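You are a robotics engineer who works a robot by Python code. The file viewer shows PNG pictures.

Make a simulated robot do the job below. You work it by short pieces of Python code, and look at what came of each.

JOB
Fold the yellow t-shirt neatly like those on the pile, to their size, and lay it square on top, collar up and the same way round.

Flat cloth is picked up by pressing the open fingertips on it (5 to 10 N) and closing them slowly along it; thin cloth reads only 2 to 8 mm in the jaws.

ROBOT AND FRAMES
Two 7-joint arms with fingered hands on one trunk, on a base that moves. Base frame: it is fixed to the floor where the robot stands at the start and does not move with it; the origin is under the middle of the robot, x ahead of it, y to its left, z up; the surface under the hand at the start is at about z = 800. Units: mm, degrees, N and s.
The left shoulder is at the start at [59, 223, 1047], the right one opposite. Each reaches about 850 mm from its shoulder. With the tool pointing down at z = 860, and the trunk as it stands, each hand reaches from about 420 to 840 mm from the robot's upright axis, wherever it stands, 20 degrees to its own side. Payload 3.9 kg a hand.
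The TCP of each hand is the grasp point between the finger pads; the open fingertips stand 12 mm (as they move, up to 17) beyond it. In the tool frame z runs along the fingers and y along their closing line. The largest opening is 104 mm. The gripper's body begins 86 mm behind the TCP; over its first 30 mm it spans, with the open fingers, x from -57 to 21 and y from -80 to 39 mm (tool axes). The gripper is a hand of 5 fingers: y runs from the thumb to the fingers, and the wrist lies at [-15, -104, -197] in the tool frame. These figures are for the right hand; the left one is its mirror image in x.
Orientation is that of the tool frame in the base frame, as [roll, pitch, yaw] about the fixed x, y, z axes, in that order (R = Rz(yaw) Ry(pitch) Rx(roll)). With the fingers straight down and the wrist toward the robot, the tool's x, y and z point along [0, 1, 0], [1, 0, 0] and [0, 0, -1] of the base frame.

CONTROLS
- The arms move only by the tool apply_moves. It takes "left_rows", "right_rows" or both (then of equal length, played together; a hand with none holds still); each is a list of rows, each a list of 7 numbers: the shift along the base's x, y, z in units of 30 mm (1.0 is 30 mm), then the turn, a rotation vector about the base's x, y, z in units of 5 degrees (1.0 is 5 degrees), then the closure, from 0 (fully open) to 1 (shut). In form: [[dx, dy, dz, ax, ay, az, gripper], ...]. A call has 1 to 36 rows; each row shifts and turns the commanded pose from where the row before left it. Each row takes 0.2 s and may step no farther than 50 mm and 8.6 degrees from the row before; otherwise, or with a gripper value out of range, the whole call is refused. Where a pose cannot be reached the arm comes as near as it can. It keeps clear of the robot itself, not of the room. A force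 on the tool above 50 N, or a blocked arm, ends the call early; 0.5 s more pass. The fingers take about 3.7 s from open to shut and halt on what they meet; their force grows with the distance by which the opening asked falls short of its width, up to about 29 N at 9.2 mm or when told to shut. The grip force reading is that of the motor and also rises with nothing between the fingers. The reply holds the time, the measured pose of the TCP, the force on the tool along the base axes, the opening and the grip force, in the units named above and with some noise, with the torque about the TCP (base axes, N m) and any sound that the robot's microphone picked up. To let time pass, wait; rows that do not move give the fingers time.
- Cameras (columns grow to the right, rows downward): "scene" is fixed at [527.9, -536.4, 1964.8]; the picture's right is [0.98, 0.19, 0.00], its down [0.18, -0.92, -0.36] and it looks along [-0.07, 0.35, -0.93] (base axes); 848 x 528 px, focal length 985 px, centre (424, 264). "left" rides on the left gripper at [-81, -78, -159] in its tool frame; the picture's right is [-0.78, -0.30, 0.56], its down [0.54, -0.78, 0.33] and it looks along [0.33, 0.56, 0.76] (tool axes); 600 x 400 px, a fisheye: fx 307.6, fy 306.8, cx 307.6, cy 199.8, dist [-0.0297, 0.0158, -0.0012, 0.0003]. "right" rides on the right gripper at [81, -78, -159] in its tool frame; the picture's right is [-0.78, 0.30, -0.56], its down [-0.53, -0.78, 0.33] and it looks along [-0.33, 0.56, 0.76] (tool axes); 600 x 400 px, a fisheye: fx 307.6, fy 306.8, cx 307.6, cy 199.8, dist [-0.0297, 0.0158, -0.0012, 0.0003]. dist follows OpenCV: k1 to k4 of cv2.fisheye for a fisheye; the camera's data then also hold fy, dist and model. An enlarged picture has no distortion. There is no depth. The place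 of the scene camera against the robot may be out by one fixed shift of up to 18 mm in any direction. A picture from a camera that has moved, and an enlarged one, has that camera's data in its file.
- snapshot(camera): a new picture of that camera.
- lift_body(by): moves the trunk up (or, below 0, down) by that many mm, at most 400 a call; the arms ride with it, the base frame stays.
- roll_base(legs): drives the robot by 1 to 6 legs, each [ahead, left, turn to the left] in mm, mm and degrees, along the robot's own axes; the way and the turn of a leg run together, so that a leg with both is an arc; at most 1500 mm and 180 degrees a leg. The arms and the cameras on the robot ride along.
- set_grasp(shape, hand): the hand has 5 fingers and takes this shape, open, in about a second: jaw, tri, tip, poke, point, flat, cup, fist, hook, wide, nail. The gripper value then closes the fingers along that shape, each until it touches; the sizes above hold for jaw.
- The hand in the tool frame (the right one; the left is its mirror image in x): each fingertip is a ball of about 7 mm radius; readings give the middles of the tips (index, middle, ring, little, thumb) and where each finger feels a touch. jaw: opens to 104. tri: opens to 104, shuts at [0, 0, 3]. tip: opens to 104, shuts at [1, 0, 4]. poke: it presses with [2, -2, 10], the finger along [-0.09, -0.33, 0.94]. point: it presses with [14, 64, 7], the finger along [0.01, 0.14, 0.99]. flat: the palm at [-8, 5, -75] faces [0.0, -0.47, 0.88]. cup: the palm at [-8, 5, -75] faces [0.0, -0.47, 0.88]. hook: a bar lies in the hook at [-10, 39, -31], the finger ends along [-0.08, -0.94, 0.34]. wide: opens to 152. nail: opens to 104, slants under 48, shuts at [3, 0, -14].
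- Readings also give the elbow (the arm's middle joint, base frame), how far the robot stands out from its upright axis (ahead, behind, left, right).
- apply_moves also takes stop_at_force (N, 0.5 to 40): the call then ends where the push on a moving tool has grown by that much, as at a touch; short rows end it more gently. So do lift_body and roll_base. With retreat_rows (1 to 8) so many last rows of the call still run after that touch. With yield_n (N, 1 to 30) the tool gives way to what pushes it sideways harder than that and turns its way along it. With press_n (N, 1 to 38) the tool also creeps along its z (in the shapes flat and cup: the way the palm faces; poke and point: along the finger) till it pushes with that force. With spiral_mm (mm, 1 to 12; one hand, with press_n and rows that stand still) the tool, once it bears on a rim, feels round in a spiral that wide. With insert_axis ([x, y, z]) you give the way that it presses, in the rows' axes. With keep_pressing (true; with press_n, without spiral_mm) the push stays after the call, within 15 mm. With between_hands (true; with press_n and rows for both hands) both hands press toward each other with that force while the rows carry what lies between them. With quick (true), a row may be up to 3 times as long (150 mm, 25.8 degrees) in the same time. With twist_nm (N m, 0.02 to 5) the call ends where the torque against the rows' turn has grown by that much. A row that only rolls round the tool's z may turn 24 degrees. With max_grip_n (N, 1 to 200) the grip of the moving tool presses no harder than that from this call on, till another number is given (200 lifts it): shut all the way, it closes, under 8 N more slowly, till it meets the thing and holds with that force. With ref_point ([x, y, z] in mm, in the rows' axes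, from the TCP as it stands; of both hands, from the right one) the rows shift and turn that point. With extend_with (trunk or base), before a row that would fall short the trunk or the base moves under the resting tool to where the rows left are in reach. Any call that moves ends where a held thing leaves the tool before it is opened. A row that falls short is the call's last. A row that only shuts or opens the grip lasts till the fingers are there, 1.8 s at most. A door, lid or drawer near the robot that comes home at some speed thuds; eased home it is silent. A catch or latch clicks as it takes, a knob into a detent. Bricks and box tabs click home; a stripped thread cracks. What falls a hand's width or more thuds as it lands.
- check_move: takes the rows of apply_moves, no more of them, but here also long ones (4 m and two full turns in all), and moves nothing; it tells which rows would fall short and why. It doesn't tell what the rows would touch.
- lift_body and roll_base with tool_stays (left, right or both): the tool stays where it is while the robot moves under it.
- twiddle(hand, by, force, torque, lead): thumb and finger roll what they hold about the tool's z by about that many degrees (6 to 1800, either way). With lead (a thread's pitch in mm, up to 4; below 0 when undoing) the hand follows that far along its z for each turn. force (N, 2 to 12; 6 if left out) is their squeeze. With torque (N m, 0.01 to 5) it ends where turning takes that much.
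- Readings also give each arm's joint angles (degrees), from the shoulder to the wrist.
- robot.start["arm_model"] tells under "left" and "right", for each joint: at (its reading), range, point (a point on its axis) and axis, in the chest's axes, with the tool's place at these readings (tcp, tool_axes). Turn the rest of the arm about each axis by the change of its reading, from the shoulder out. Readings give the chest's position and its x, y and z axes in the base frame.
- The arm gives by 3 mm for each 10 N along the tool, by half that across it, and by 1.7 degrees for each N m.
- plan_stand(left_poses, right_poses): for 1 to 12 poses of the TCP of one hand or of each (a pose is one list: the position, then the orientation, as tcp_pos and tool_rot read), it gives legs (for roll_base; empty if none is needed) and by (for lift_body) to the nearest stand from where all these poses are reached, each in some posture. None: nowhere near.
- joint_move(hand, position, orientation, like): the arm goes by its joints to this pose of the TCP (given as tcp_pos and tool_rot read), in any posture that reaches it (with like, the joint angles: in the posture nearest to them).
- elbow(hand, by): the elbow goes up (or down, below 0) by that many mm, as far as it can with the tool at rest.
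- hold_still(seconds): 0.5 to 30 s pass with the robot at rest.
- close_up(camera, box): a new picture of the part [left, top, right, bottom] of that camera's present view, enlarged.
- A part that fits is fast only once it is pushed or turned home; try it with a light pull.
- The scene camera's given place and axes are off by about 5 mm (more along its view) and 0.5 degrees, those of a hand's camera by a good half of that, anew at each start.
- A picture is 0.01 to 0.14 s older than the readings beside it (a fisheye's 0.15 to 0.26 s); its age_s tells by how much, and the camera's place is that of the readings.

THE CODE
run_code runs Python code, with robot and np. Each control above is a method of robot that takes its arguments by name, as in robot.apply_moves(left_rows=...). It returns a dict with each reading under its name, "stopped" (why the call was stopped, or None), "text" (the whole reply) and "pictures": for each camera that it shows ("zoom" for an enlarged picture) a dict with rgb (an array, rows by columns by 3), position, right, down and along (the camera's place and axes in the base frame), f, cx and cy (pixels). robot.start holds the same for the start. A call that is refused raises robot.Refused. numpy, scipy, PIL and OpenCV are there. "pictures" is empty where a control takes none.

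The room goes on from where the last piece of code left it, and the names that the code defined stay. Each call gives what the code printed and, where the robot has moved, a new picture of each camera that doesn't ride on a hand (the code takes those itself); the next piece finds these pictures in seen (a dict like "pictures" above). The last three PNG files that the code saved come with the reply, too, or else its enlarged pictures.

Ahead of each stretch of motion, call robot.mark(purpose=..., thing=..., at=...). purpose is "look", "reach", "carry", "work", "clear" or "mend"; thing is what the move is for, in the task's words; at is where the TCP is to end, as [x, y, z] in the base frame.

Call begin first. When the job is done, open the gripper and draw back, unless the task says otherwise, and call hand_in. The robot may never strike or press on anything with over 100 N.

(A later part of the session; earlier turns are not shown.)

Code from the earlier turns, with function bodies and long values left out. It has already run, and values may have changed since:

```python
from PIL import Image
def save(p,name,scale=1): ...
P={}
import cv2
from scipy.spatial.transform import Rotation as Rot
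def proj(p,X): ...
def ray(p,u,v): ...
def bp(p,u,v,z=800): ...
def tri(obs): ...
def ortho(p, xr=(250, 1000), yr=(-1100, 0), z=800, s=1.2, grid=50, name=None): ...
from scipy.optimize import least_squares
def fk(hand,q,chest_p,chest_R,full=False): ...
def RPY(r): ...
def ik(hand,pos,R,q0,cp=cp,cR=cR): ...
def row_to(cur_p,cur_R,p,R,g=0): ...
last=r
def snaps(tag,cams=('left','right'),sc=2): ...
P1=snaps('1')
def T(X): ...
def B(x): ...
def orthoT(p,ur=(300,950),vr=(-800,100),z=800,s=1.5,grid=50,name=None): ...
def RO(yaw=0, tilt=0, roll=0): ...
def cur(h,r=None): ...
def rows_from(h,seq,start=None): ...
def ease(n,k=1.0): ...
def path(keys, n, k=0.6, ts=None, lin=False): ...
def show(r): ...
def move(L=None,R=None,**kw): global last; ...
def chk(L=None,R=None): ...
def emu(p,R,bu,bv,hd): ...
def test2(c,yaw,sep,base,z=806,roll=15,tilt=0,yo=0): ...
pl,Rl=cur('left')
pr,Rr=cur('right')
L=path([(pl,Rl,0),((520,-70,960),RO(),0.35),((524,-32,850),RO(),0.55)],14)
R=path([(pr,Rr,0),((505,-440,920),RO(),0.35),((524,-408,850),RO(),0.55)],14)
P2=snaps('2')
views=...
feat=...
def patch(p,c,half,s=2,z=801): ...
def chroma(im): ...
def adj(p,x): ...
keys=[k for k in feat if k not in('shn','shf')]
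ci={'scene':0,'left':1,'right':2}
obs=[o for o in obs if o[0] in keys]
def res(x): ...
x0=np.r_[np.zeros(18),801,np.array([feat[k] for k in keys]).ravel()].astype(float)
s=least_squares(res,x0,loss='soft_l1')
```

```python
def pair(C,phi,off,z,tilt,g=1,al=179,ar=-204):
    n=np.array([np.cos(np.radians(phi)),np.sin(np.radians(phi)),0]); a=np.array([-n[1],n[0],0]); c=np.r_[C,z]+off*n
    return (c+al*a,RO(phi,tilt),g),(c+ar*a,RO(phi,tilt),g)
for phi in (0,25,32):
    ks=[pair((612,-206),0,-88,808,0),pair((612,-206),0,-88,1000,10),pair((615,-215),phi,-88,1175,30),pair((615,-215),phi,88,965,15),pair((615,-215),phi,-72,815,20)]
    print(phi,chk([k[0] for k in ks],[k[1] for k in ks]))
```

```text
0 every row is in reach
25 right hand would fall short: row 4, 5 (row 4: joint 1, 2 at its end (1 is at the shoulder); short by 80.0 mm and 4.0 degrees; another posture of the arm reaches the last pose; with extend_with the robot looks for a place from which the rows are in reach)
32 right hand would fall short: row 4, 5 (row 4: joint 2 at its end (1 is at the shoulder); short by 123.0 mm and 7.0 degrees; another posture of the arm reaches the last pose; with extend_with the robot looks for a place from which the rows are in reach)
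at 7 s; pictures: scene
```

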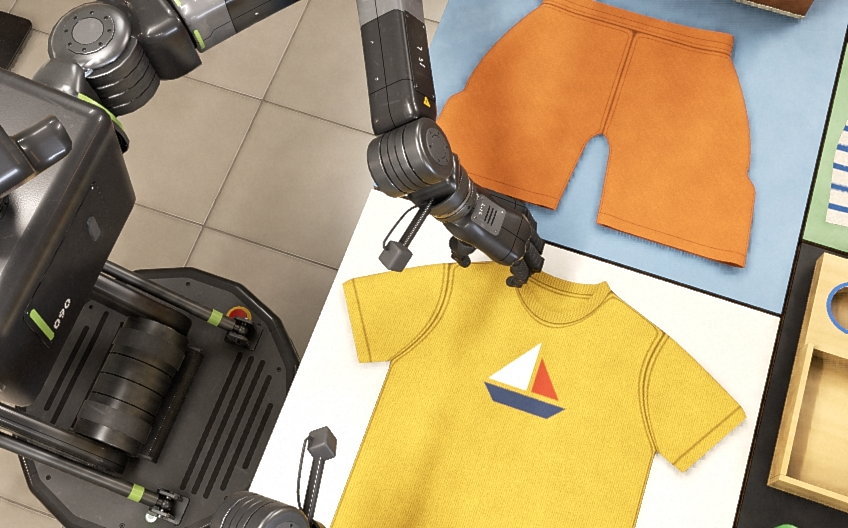

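```python
def grip2(C,phi,z,sep=125,roll=10,yo=10,g=0.6,tilt=0):
    yaw=phi-90
    lft=np.array([-np.sin(np.radians(yaw)),np.cos(np.radians(yaw)),0])
    return (np.r_[C,z]+lft*sep/2,RO(yaw-yo,tilt,-roll),g),(np.r_[C,z]-lft*sep/2,RO(yaw+yo,tilt,roll),g)
import re
for phi,C in ((0,(570,-206)),(0,(570,-250)),(10,(570,-230)),(10,(590,-250)),(15,(580,-250)),(20,(580,-260)),(25,(580,-270)),(20,(560,-260))):
    ks=[pair((612,-206),0,-88,808,0),pair((612,-206),0,-88,1000,10),pair(C,phi,-88,1175,25),pair(C,phi,88,965,15),pair(C,phi,-72,815,10),pair(C,phi,-72,900,10),grip2(C,phi,900),grip2(C,phi,808)]
    t=chk([k[0] for k in ks],[k[1] for k in ks])
    print(phi,C,re.sub(r'; with extend_with[^)]*\)','',t))
```

```text
0 (570, -206) left hand would fall short: row 7, 8 (row 7: the arm is stretched; short by 10.0 mm and 4.0 degrees; the last pose is in reach with the trunk moved by -150.0 mm
right hand would fall short: row 7, 8 (row 7: joint 1, 2 at its end (1 is at the shoulder); short by 143.0 mm and 56.0 degrees; another posture of the arm reaches the last pose
0 (570, -250) left hand would fall short: row 7, 8 (row 7: joint 4 at its end (1 is at the shoulder); short by 14.0 mm and 6.0 degrees; the last pose is in reach with the trunk moved by -50.0 mm
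right hand would fall short: row 7, 8 (row 7: joint 1, 2 at its end (1 is at the shoulder); short by 117.0 mm and 45.0 degrees; another posture of the arm reaches the last pose
10 (570, -230) right hand would fall short: row 7, 8 (row 7: joint 1, 2 at its end (1 is at the shoulder); short by 111.0 mm and 43.0 degrees; another posture of the arm reaches the last pose
10 (590, -250) left hand would fall short: row 7, 8 (row 7: the arm is stretched; short by 12.0 mm and 5.0 degrees; the last pose is in reach with the trunk moved by -50.0 mm
right hand would fall short: row 7, 8 (row 7: joint 1, 2 at its end (1 is at the shoulder); short by 101.0 mm and 39.0 degrees; another posture of the arm reaches the last pose
15 (580, -250) right hand would fall short: row 7, 8 (row 7: joint 1, 2 at its end (1 is at the shoulder); short by 91.0 mm and 35.0 degrees; another posture of the arm reaches the last pose
20 (580, -260) right hand would fall short: row 7, 8 (row 7: joint 1, 2 at its end (1 is at the shoulder); short by 77.0 mm and 30.0 degrees; another posture of the arm reaches the last pose
25 (580, -270) right hand would fall short: row 7, 8 (row 7: joint 1, 2 at its end (1 is at the shoulder); short by 63.0 mm and 24.0 degrees; another posture of the arm reaches the last pose
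20 (560, -260) right hand would fall short: row 7, 8 (row 7: joint 1, 2 at its end (1 is at the shoulder); short by 74.0 mm and 29.0 degrees; another posture of the arm reaches the last pose
at 7 s; pictures: scene
```

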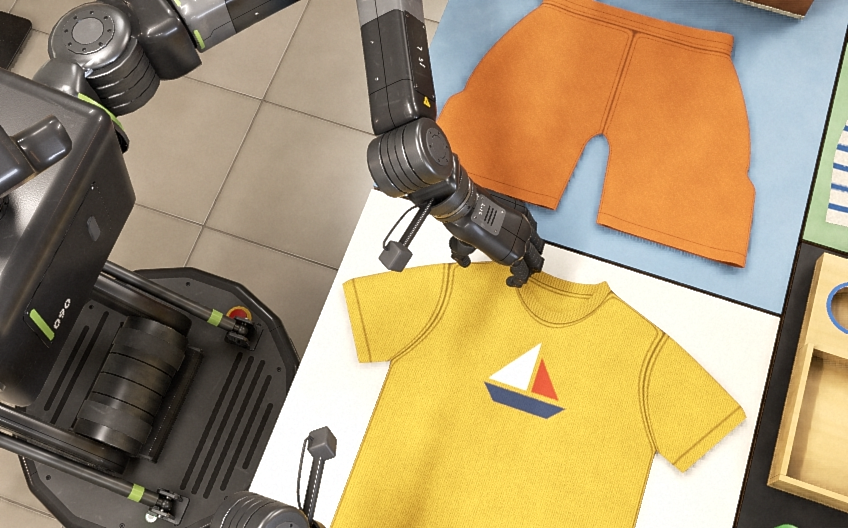

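```python
phi,C=22,(580,-255)
ks=[pair((612,-206),0,-88,808,0),pair((612,-206),0,-88,1000,10),pair(C,phi,-88,1175,25),pair(C,phi,95,965,15),pair(C,phi,-90,815,20)]
print(chk([k[0] for k in ks],[k[1] for k in ks]))
pl,Rl=cur('left'); pr,Rr=cur('right')
GL=np.array([523,-28,0.]); GR=np.array([523,-410,0.])
move(path([(pl,Rl,.55),(GL+[0,0,820],RO(0,-1),.55)],4),path([(pr,Rr,.55),(GR+[0,0,820],RO(0,-1),.55)],4))
last=robot.apply_moves(left_rows=[[0,0,0,0,0,0,.55]]*6,right_rows=[[0,0,0,0,0,0,.55]]*6,press_n=7); show(last); print(last['text'])
```

```text
right hand would fall short: row 4 (row 4: joint 1, 2 at its end (1 is at the shoulder); short by 4.0 mm and 0.0 degrees; another posture of the arm reaches the last pose; with extend_with the robot looks for a place from which the rows are in reach)
t 7.7 stopped None
left T [523.3 -27.6 819.6] rot [-179.4, 0.1, 81.9] F [ 0.2 -0.1  0. ] M [0.01 0.02 0.  ] w 46.6 gf 0.0
   tips [[-5.1, 30.7, 4.3], [11.5, 31.0, 3.4], [27.3, 31.4, 0.0], [42.4, 33.3, -11.7], [0.2, -32.3, 2.8]] q [99.9, 55.2, -95.4, 117.9, 53.4, -70.1, 70.4]
right T [ 523.7 -409.1  820.4] rot [-179.2, 0.1, 81.9] F [0.1 0.6 0.1] M [-0.08  0.03 -0.04] w 47.4 gf 0.0
   tips [[5.6, 30.8, 4.5], [-11.1, 31.5, 3.4], [-26.8, 30.9, 0.2], [-43.3, 33.4, -12.5], [-0.2, -30.8, 2.3]] q [-48.8, 140.9, 45.2, 117.4, 59.0, -51.3, 91.0]
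  > left joints allow a turn about the tool's z of: [210.0, -120.0]
  > right joints allow a turn about the tool's z of: [40.0, -30.0]
t 9.4 stopped None
left T [523.9 -27.9 813.3] rot [179.9, 0.2, 81.9] F [-0.8  1.5  8.3] M [-0.02 -0.22  0.03] w 45.9 gf 0.1
   tips [[-5.1, 30.7, 4.3], [10.5, 30.5, 4.7], [27.3, 31.4, 0.0], [42.4, 33.3, -11.7], [0.4, -30.9, 2.1]] q [98.7, 55.1, -95.6, 117.7, 51.5, -69.3, 71.1]
right T [ 523.8 -409.3  813.4] rot [-179.9, 0.1, 81.9] F [ 0.3 -0.1  8.7] M [-0.08 -0.15 -0.03] w 46.2 gf 0.1
   tips [[6.1, 30.3, 4.1], [-11.0, 29.6, 4.3], [-26.8, 30.9, 0.2], [-43.3, 33.4, -12.5], [-0.2, -30.8, 2.3]] q [-50.2, 141.0, 44.9, 117.2, 56.5, -51.1, 92.6]
  > left_mean force: [-0.14, 0.72, 4.62]
  > right_mean force: [0.13, 0.3, 4.2]
  > left joints allow a turn about the tool's z of: [210.0, -120.0]
  > right joints allow a turn about the tool's z of: [40.0, -30.0]
time: 9.4
left_tcp_pos: [514.7, -101.4, 813.3]
left_tool_rot: [179.9, 0.2, 81.9]
left_contact_force: [-0.6, 1.6, 8.3]
left_mean force: [-0.14, 0.72, 4.62]
left_torque: [-0.05, -0.22, 0.03]
left_width: 45.9
left_gripper_force: 0.1
left_shape: jaw
left_fingertips: [[-5.1, 30.7, 4.3], [10.5, 30.5, 4.7], [27.3, 31.4, 0.0], [42.4, 33.3, -11.7], [0.4, -30.9, 2.1]]
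left_joint angles: [98.7, 55.1, -95.6, 117.7, 51.5, -69.3, 71.1]
left_elbow: [296.0, 206.0, 1041.0]
right_tcp_pos: [460.9, -479.0, 813.4]
right_tool_rot: [-179.9, 0.1, 81.9]
right_contact_force: [0.3, -0.1, 8.7]
right_mean force: [0.13, 0.3, 4.2]
right_torque: [-0.1, -0.14, -0.03]
right_width: 46.2
right_gripper_force: 0.1
right_shape: jaw
right_fingertips: [[6.1, 30.3, 4.1], [-11.0, 29.6, 4.3], [-26.8, 30.9, 0.2], [-43.3, 33.4, -12.5], [-0.2, -30.8, 2.3]]
right_joint angles: [-50.2, 141.0, 44.9, 117.2, 56.5, -51.1, 92.6]
right_elbow: [200.0, -688.0, 1167.0]
left joints allow a turn about the tool's z of: [210.0, -120.0]
right joints allow a turn about the tool's z of: [40.0, -30.0]
trunk travel left (down, up): [-172.0, 219.0]
robot x, y, heading: [-31.2, -234.8, -8.1]
stands out: [590.0, 420.0, 550.0, 500.0]
chest position: [-12.5, -234.4, 1053.7]
chest axes: [[0.9754, -0.1391, -0.1709], [0.1411, 0.99, -0.0004], [0.1693, -0.0237, 0.9853]]
at 9 s; pictures: scene
```

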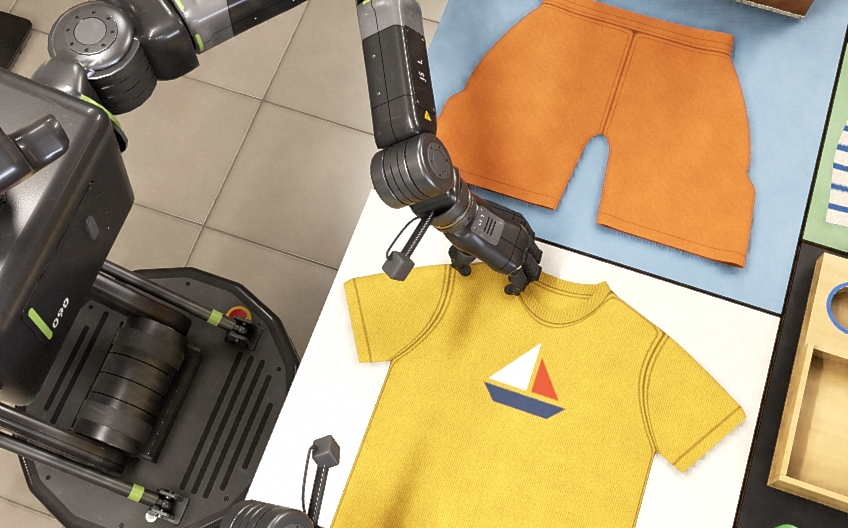

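```python
robot.mark(purpose="work",thing="yellow t-shirt",at=B([523,-28,812]).tolist())
w=(B([0,-1,0])*1.2/5).tolist()
rows=[[0,0,0]+w+[.55]]*2+[[0,0,0,0,0,0,.55]]+[[0,0,0,0,0,0,float(g)] for g in np.linspace(.55,1,12)[1:]]+[[0,0,0,0,0,0,1]]*3
last=robot.apply_moves(left_rows=rows,right_rows=rows,press_n=7); show(last)
def zoom(cam,center,half,name=None,sc=1.5,p=None):
    # enlarge round a point given in table axes
    p=p or robot.snapshot(camera=cam)['pictures'][cam]
    u,v=proj(p,B(center)); H,W=p['rgb'].shape[:2]
    box=[int(max(0,u-half)),int(max(0,v-half)),int(min(W,u+half)),int(min(H,v+half))]
    z=robot.close_up(camera=cam,box=box)['pictures']['zoom']
    if name: save(z,name,sc)
    return z
P3=snaps('3')
a=zoom('left',cur('left')[0],70); b=zoom('right',cur('right')[0],70)
Image.fromarray(np.hstack([a['rgb'],b['rgb']])).save('zz.png')
```

```text
t 14.7 stopped None
left T [524.  -27.5 812.1] rot [178.1, 0.1, 82.0] F [0.3 1.2 7.7] M [-0.05 -0.1   0.  ] w 7.4 gf 29.0
   tips [[-8.0, 11.6, 2.7], [10.9, 11.2, 2.7], [27.3, 8.2, 0.3], [42.0, 9.4, -12.2], [-2.9, -3.8, 0.1]] q [97.9, 55.7, -95.6, 119.0, 48.4, -69.1, 72.7]
right T [ 523.5 -408.5  812.5] rot [178.0, -0.3, 82.0] F [-0.   1.7  7.9] M [-0.07 -0.03 -0.04] w 4.1 gf 28.9
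   tips [[8.3, 9.6, 3.1], [-12.4, 9.1, 3.3], [-27.5, 5.1, -0.1], [-43.1, 7.8, -12.3], [0.4, 5.0, -2.1]] q [-50.8, 140.2, 45.0, 118.8, 52.1, -51.7, 95.6]
  > left_mean force: [0.6, -0.25, 6.74]
  > right_mean force: [0.62, 0.27, 6.84]
  > left joints allow a turn about the tool's z of: [220.0, -120.0]
  > right joints allow a turn about the tool's z of: [40.0, -40.0]
at 19 s; pictures: scene, left_3.png, right_3.png, zz.png
```

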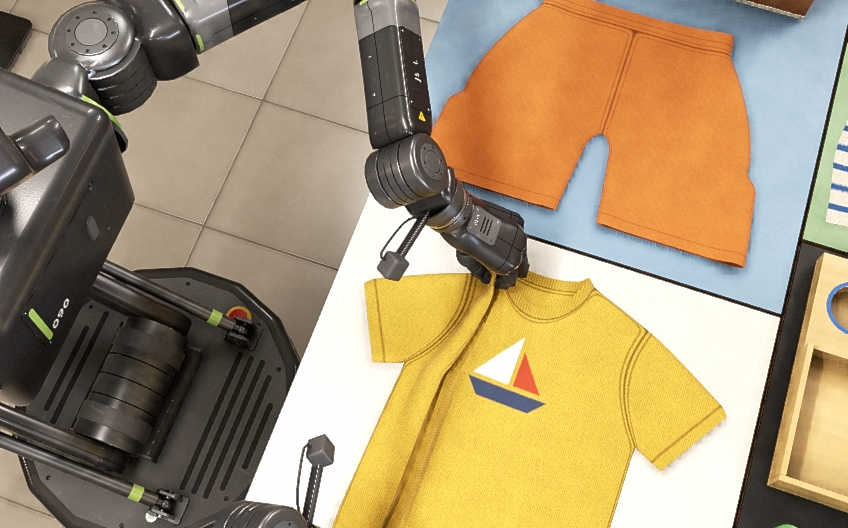

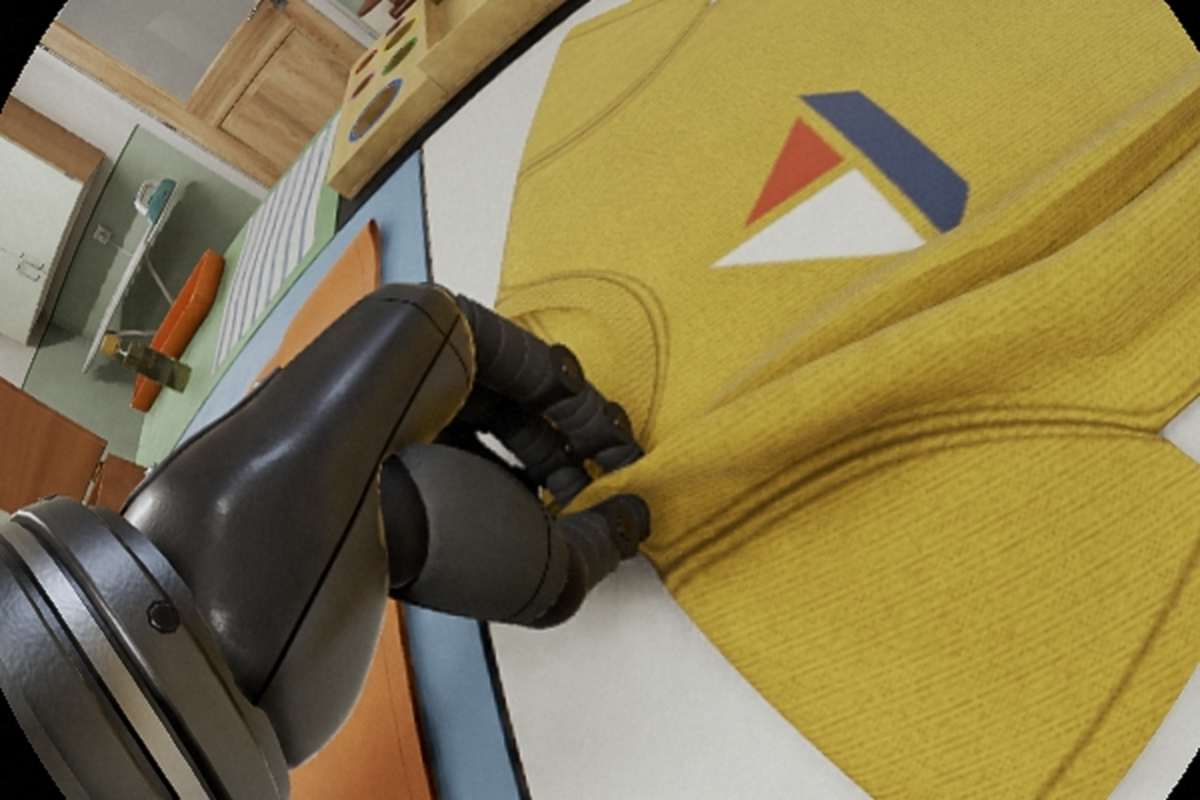

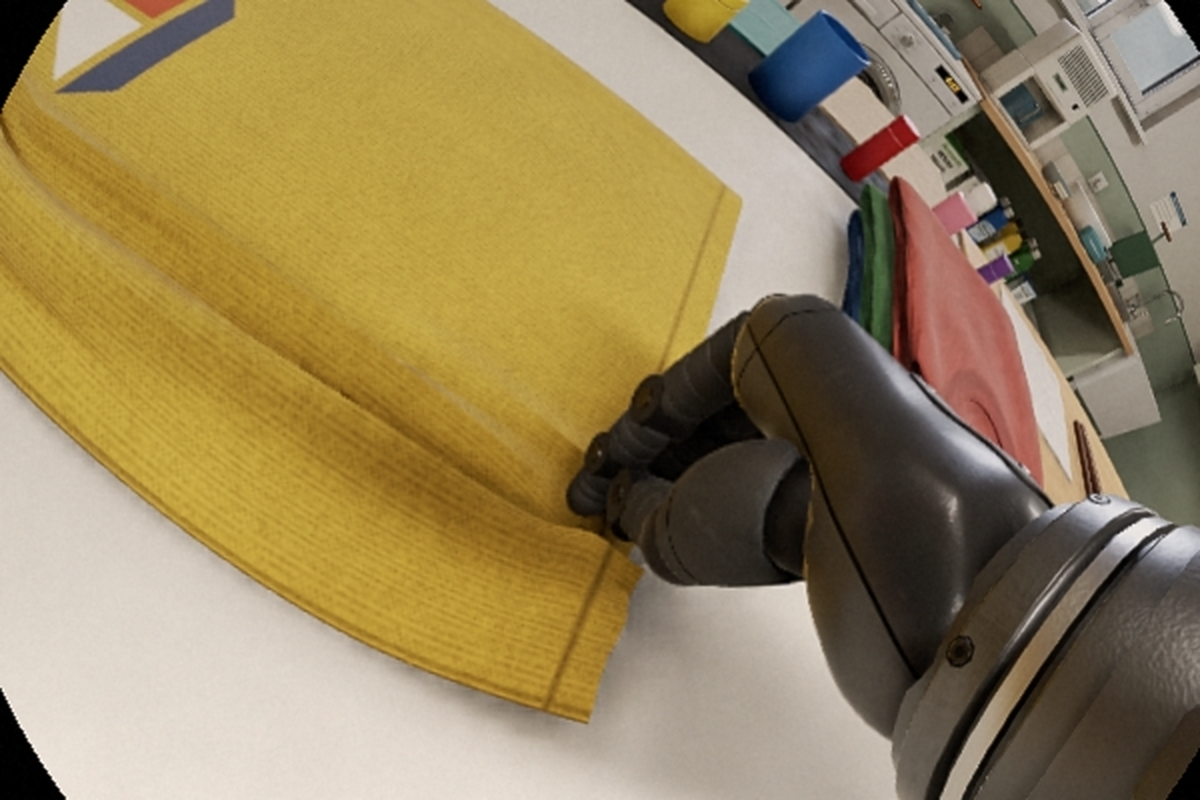

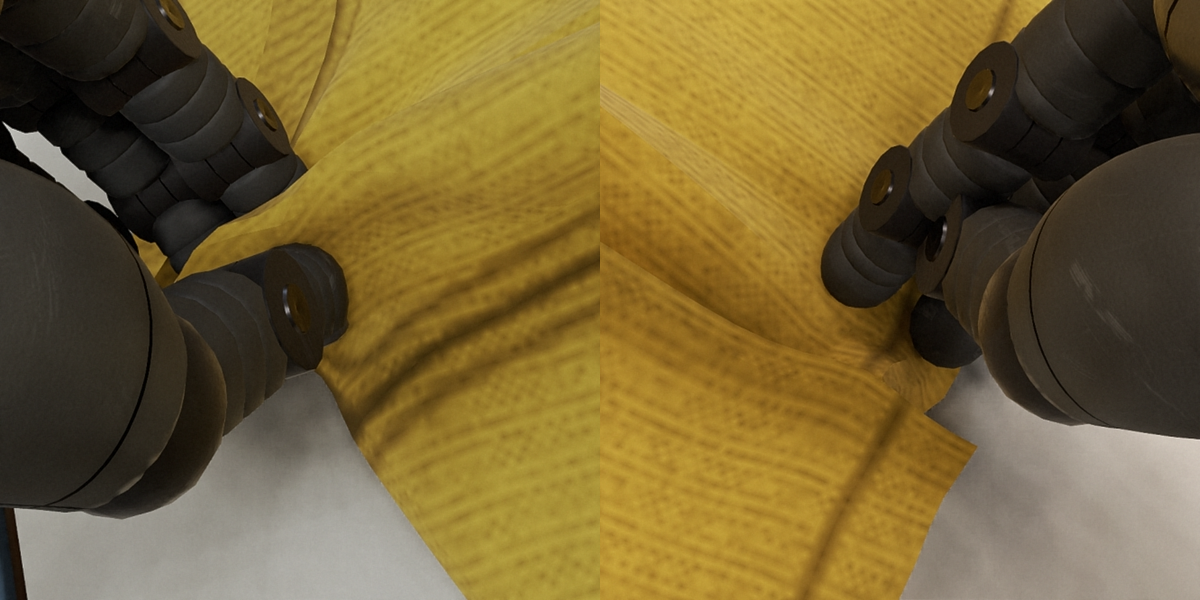

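```python
orthoT(P3['right'],ur=(420,800),vr=(-480,-160),z=802,s=3,grid=20,name='b.png');
Zr=zoom('right',[510,-400,802],110,'z1.png',2)
p,R=cur('right')
for t in last['right_fingertips']: print((p+R@np.array(t)).round(1))
p,R=cur('left')
for t in last['left_fingertips']: print((p+R@np.array(t)).round(1))
```

```text
[ 533.2 -400.2  809.8]
[ 532.7 -420.9  809.5]
[ 528.6 -436.   812.6]
[ 530.9 -451.7  824.8]
[ 528.4 -408.1  814.8]
[535.7 -35.5 809.8]
[535.3 -16.6 809.8]
[ 5.322e+02 -2.000e-01  8.120e+02]
[532.9  14.5 824.5]
[520.2 -30.4 811.9]
at 21 s; pictures: b.png, z1.png
```

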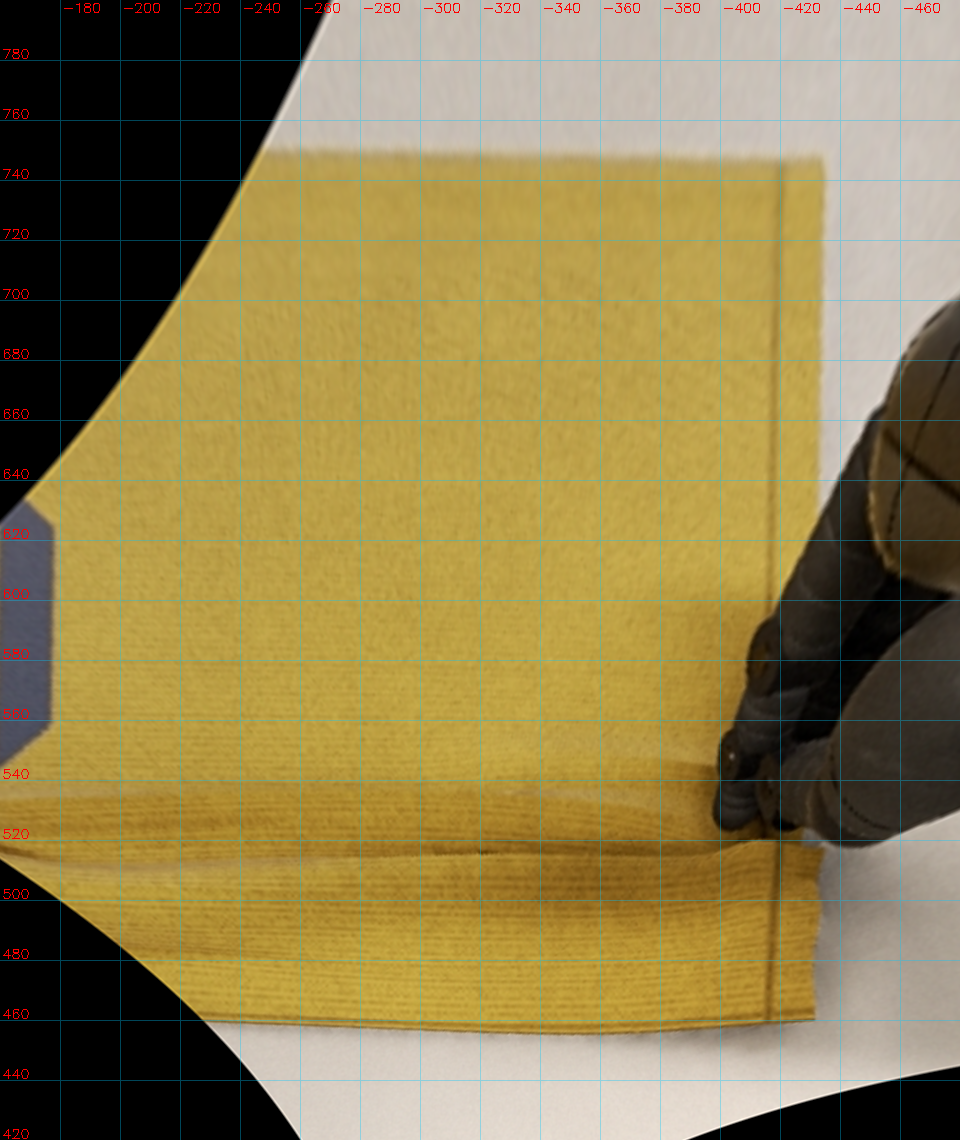

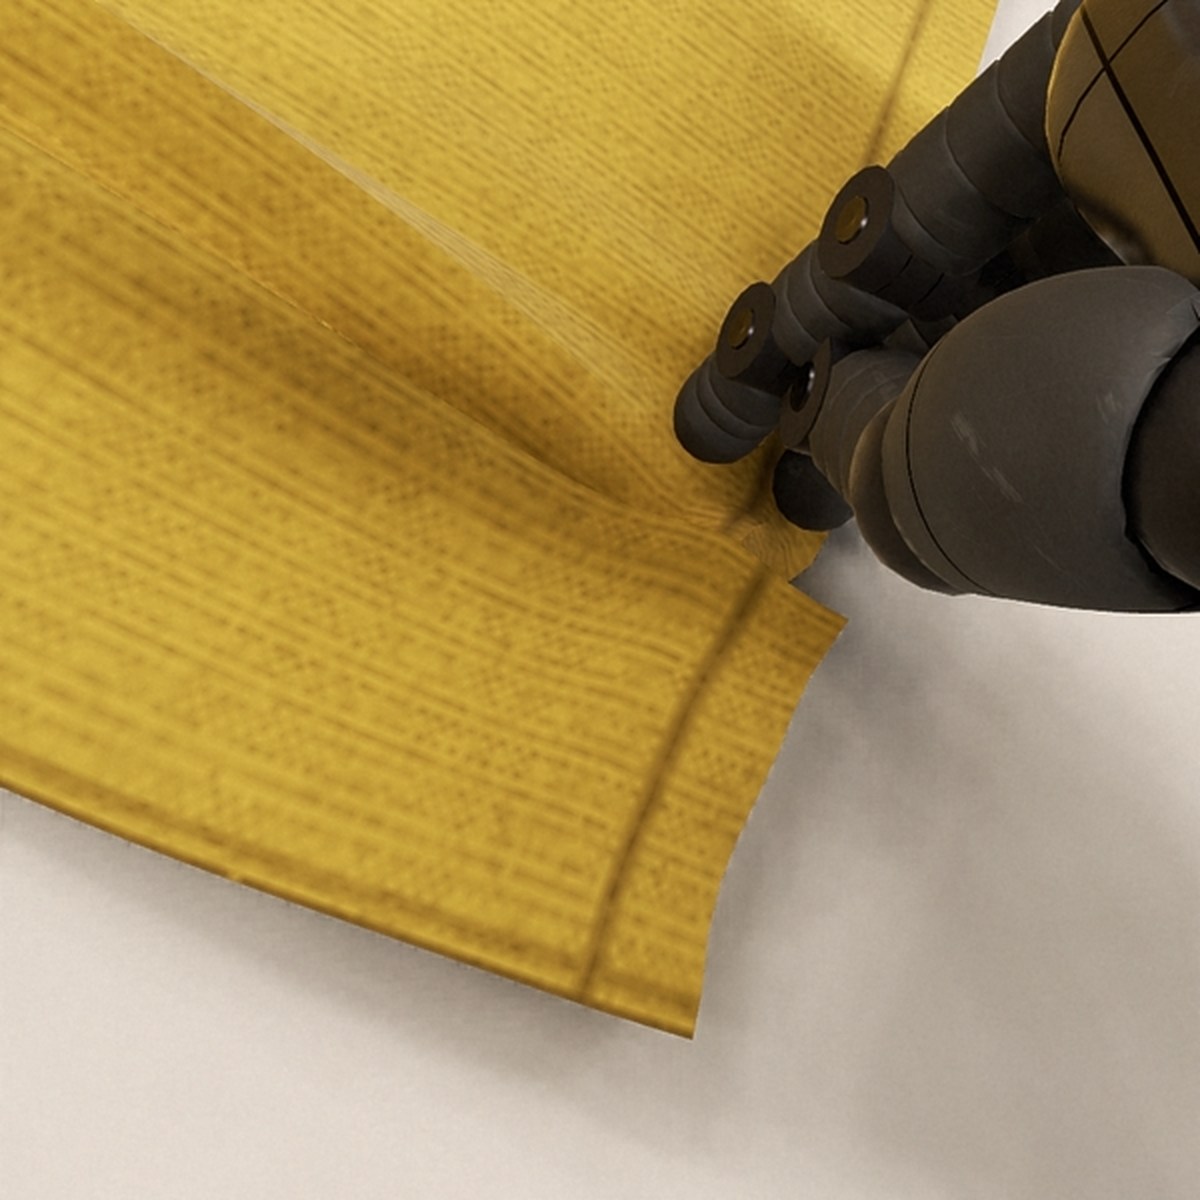

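```python
robot.mark(purpose="mend",thing="yellow t-shirt",at=B([523,-405,813]).tolist())
w=(B([0,-1,0])*0.5/5).tolist()
rows=[[0,0,0,0,0,0,float(g)] for g in np.linspace(1,.5,9)[1:]]+[[0,0,0]+w+[.5]]+[[0,0,0,0,0,0,.5]]*3
last=robot.apply_moves(right_rows=rows,press_n=5); show(last)
P4=snaps('4',('right',))
orthoT(P4['right'],ur=(420,800),vr=(-480,-160),z=802,s=3,grid=20,name='b.png');
Zr=zoom('right',[510,-400,802],110,'z1.png',2)
```

```text
t 31.4 stopped None
left T [523.8 -28.6 812.9] rot [178.0, 0.2, 81.8] F [ 0.1 -1.5  8.5] M [ 0.   -0.1  -0.01] w 3.0 gf 28.4
   tips [[-1.9, 12.9, 3.8], [11.3, 8.8, 3.9], [26.7, 4.0, 1.1], [41.8, 6.4, -11.3], [-1.3, -2.2, 1.6]] q [97.9, 55.7, -95.6, 119.1, 48.5, -69.0, 72.6]
right T [ 522.4 -408.8  814.4] rot [178.3, 0.0, 81.9] F [-1.1  0.9  6.4] M [-0.04  0.26 -0.06] w 52.9 gf 0.0
   tips [[5.9, 31.9, 3.6], [-11.8, 33.3, 4.1], [-27.8, 33.1, -0.2], [-43.2, 35.7, -11.2], [-0.5, -34.9, 4.4]] q [-50.3, 140.5, 45.0, 118.8, 53.0, -52.0, 95.2]
  > left_mean force: [-0.36, -1.48, 8.34]
  > right_mean force: [-0.47, 1.4, 5.98]
  > right joints allow a turn about the tool's z of: [40.0, -40.0]
at 32 s; pictures: scene, right_4.png, b.png, z1.png
```

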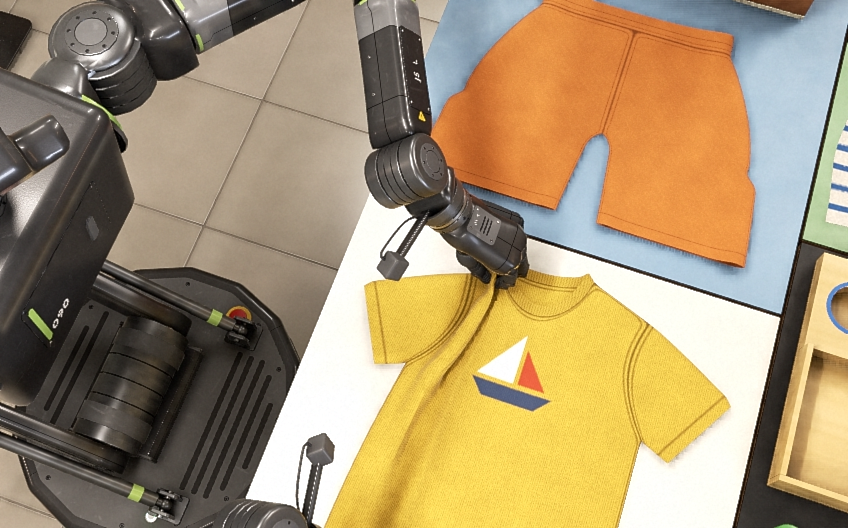

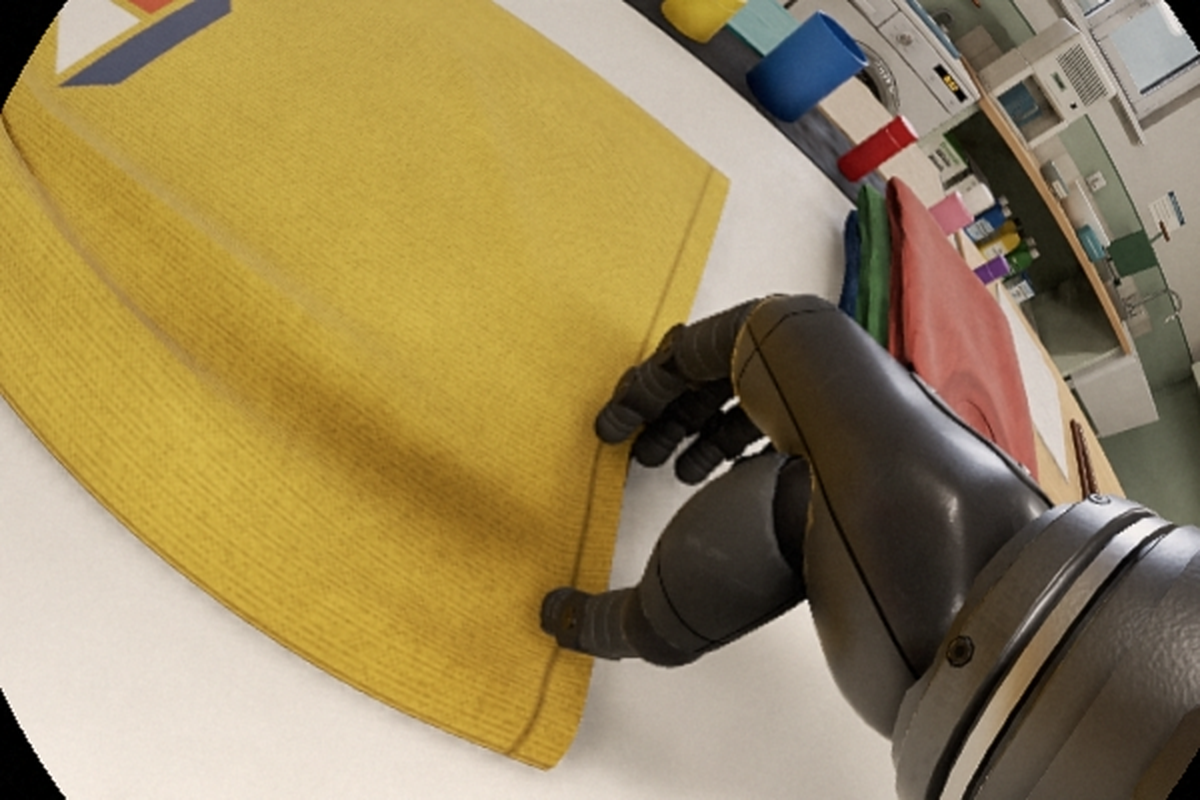

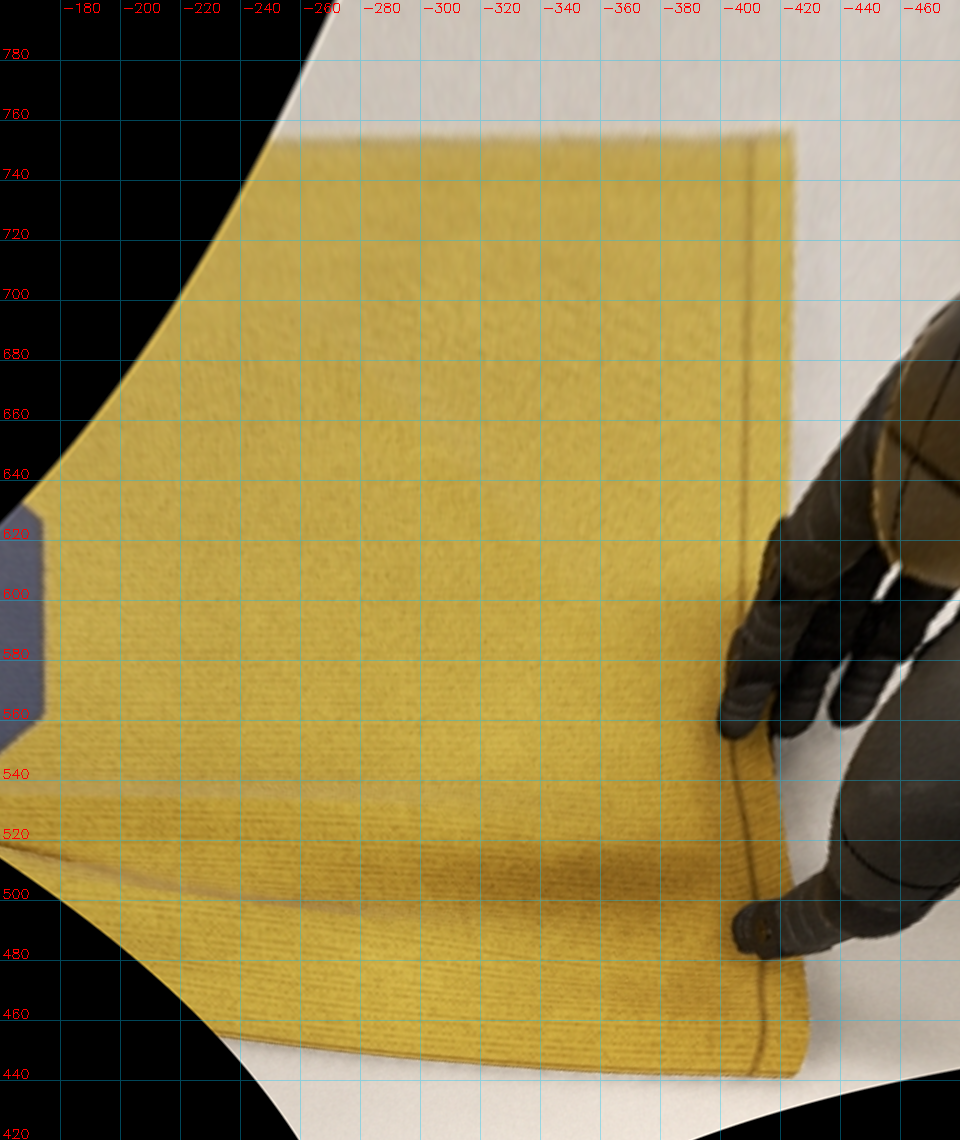

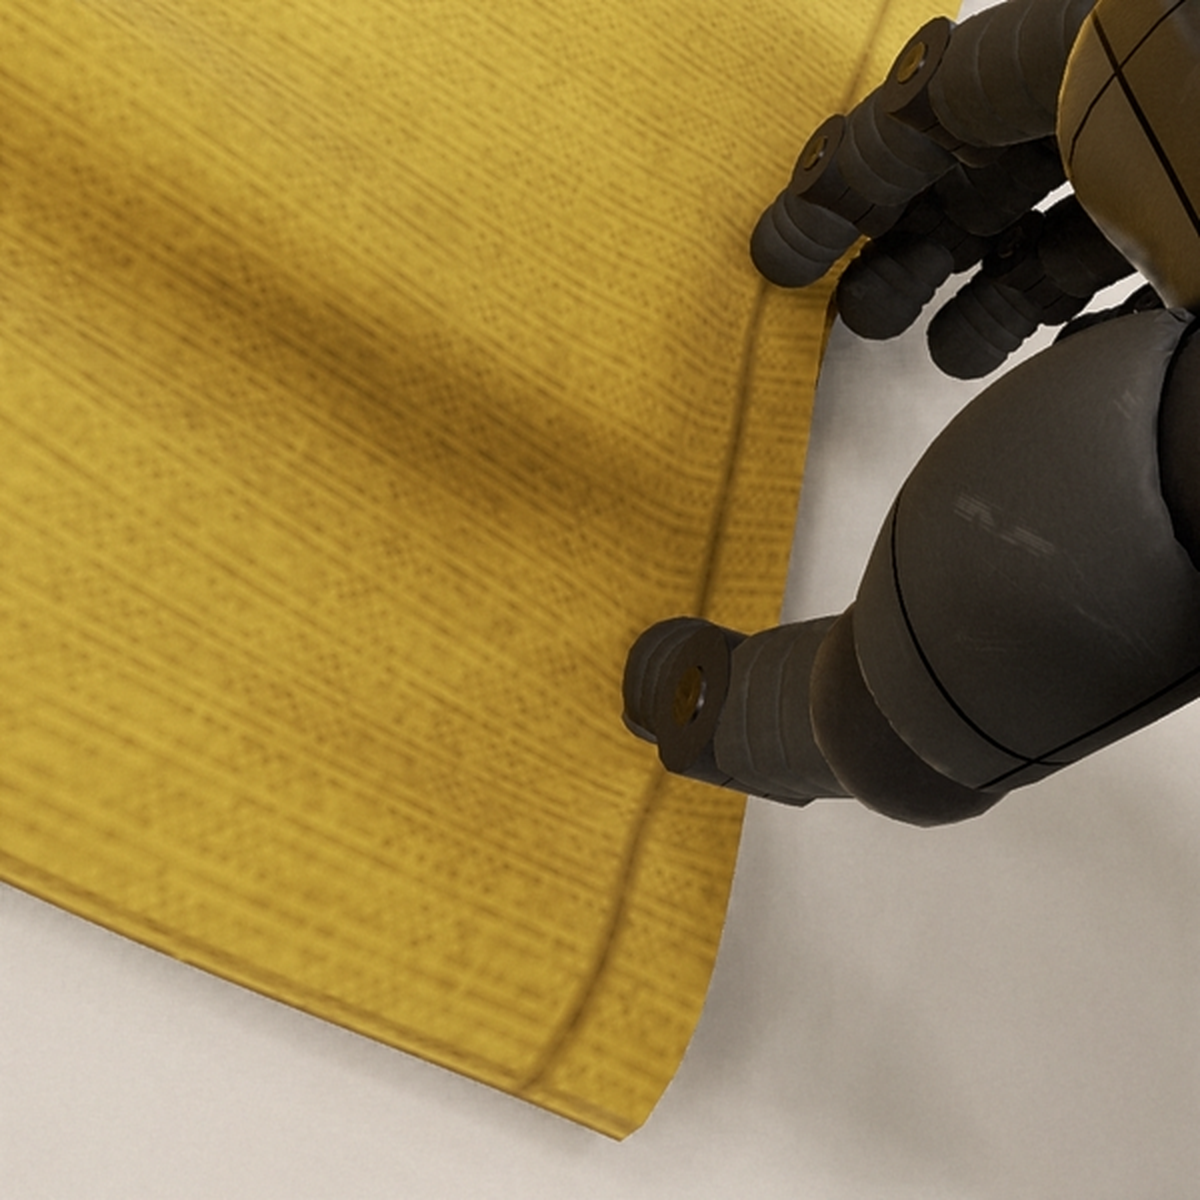

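```python
a=zoom('left',cur('left')[0],55,'z1.png',1.5)
z=zoom('scene',[524,-40,810],60,'z2.png',1.2)
```

```text
at 32 s; pictures: z1.png, z2.png
```

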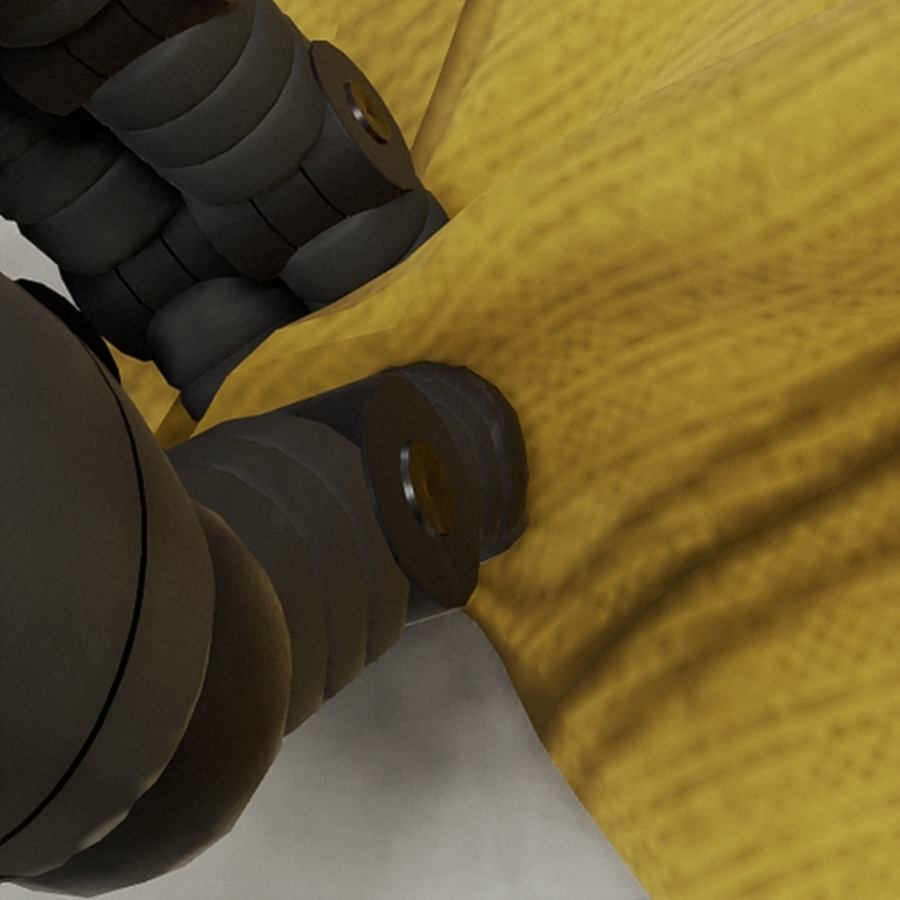

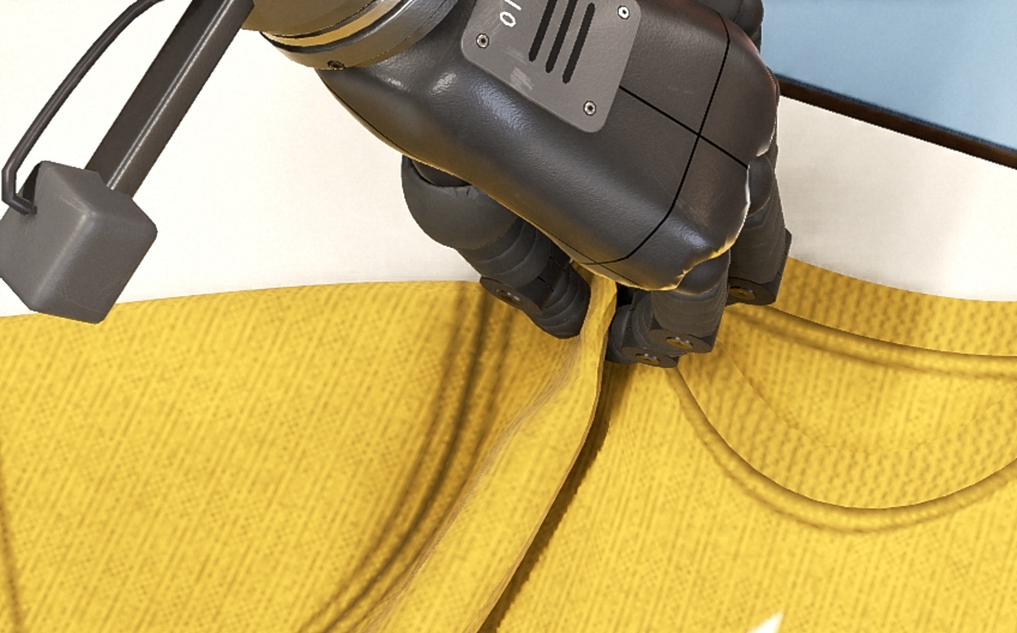

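```python
pr,Rr=cur('right')
move(None,[(pr+[0,1,7],RO(0,2),.5),(np.array([516,-399,823.]),RO(0,2),.5),(np.array([514,-396,816.]),RO(0,2),.5)])
def pinch_rows(h,g0,t0=2,t1=5,n=11,pre=4,post=2):
    p,R=cur(h); ax=B(R[:,0])   # tool x: turning about -x tips the fingers up, the thumb down
    gs=np.linspace(g0,1,n+1); gap=104*(1-gs)+15
    tl=1/gap; tl=t0+(tl-tl[0])/(tl[-1]-tl[0])*(t1-t0)
    rows=[[0,0,0,0,0,0,g0]]*pre
    for i in range(1,n+1): rows.append([0,0,0]+(-ax*(tl[i]-tl[i-1])/5).tolist()+[float(gs[i])])
    return rows+[[0,0,0,0,0,0,1]]*post
rows=pinch_rows('right',.5,2,5.5,n=12)
last=robot.apply_moves(right_rows=rows,press_n=9); show(last)
P5=snaps('5',('right',))
Zr=zoom('right',[510,-400,802],80,'z1.png',1.5)
```

```text
t 32.6 stopped None
left T [523.8 -28.7 812.9] rot [178.1, 0.2, 81.8] F [-0.4 -1.   8.1] M [ 0.  -0.1  0. ] w 3.0 gf 28.9
   tips [[-1.9, 12.9, 3.8], [11.3, 8.8, 3.9], [26.7, 4.0, 1.1], [41.8, 6.4, -11.3], [-1.3, -2.2, 1.6]] q [98.0, 55.7, -95.6, 119.2, 48.5, -69.1, 72.6]
right T [ 513.9 -397.3  814.4] rot [177.9, -0.1, 81.9] F [0.3 0.3 2.1] M [-0.08  0.06 -0.04] w 50.7 gf 0.1
   tips [[5.9, 31.9, 3.6], [-11.8, 33.3, 4.1], [-27.8, 33.1, -0.2], [-43.2, 35.7, -11.2], [1.0, -32.6, 3.8]] q [-50.6, 141.6, 45.9, 120.8, 51.6, -54.0, 98.5]
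  > right joints allow a turn about the tool's z of: [30.0, -40.0]
t 36.8 stopped None
left T [523.5 -28.5 812.9] rot [178.0, 0.2, 81.8] F [ 0.4 -1.3  8. ] M [ 0.01 -0.11 -0.01] w 3.0 gf 29.3
   tips [[-1.9, 12.9, 3.8], [11.3, 8.8, 3.9], [26.7, 4.0, 1.1], [41.8, 6.4, -11.3], [-1.3, -2.2, 1.6]] q [97.9, 55.6, -95.6, 119.1, 48.5, -69.0, 72.6]
right T [ 514.9 -395.7  810.9] rot [173.8, -0.1, 81.9] F [-1.4 -0.3  9.8] M [ 0.03 -0.1  -0.01] w 9.6 gf 29.1
   tips [[6.3, 13.2, 2.7], [-11.1, 10.7, 2.1], [-28.7, 8.0, 0.1], [-42.1, 10.5, -12.1], [1.6, 0.0, -0.8]] q [-52.7, 141.0, 46.0, 122.9, 43.4, -56.5, 103.9]
  > left_mean force: [0.21, -1.32, 8.12]
  > right_mean force: [-1.33, 0.04, 9.57]
  > right joints allow a turn about the tool's z of: [30.0, -50.0]
at 37 s; pictures: scene, right_5.png, z1.png
```

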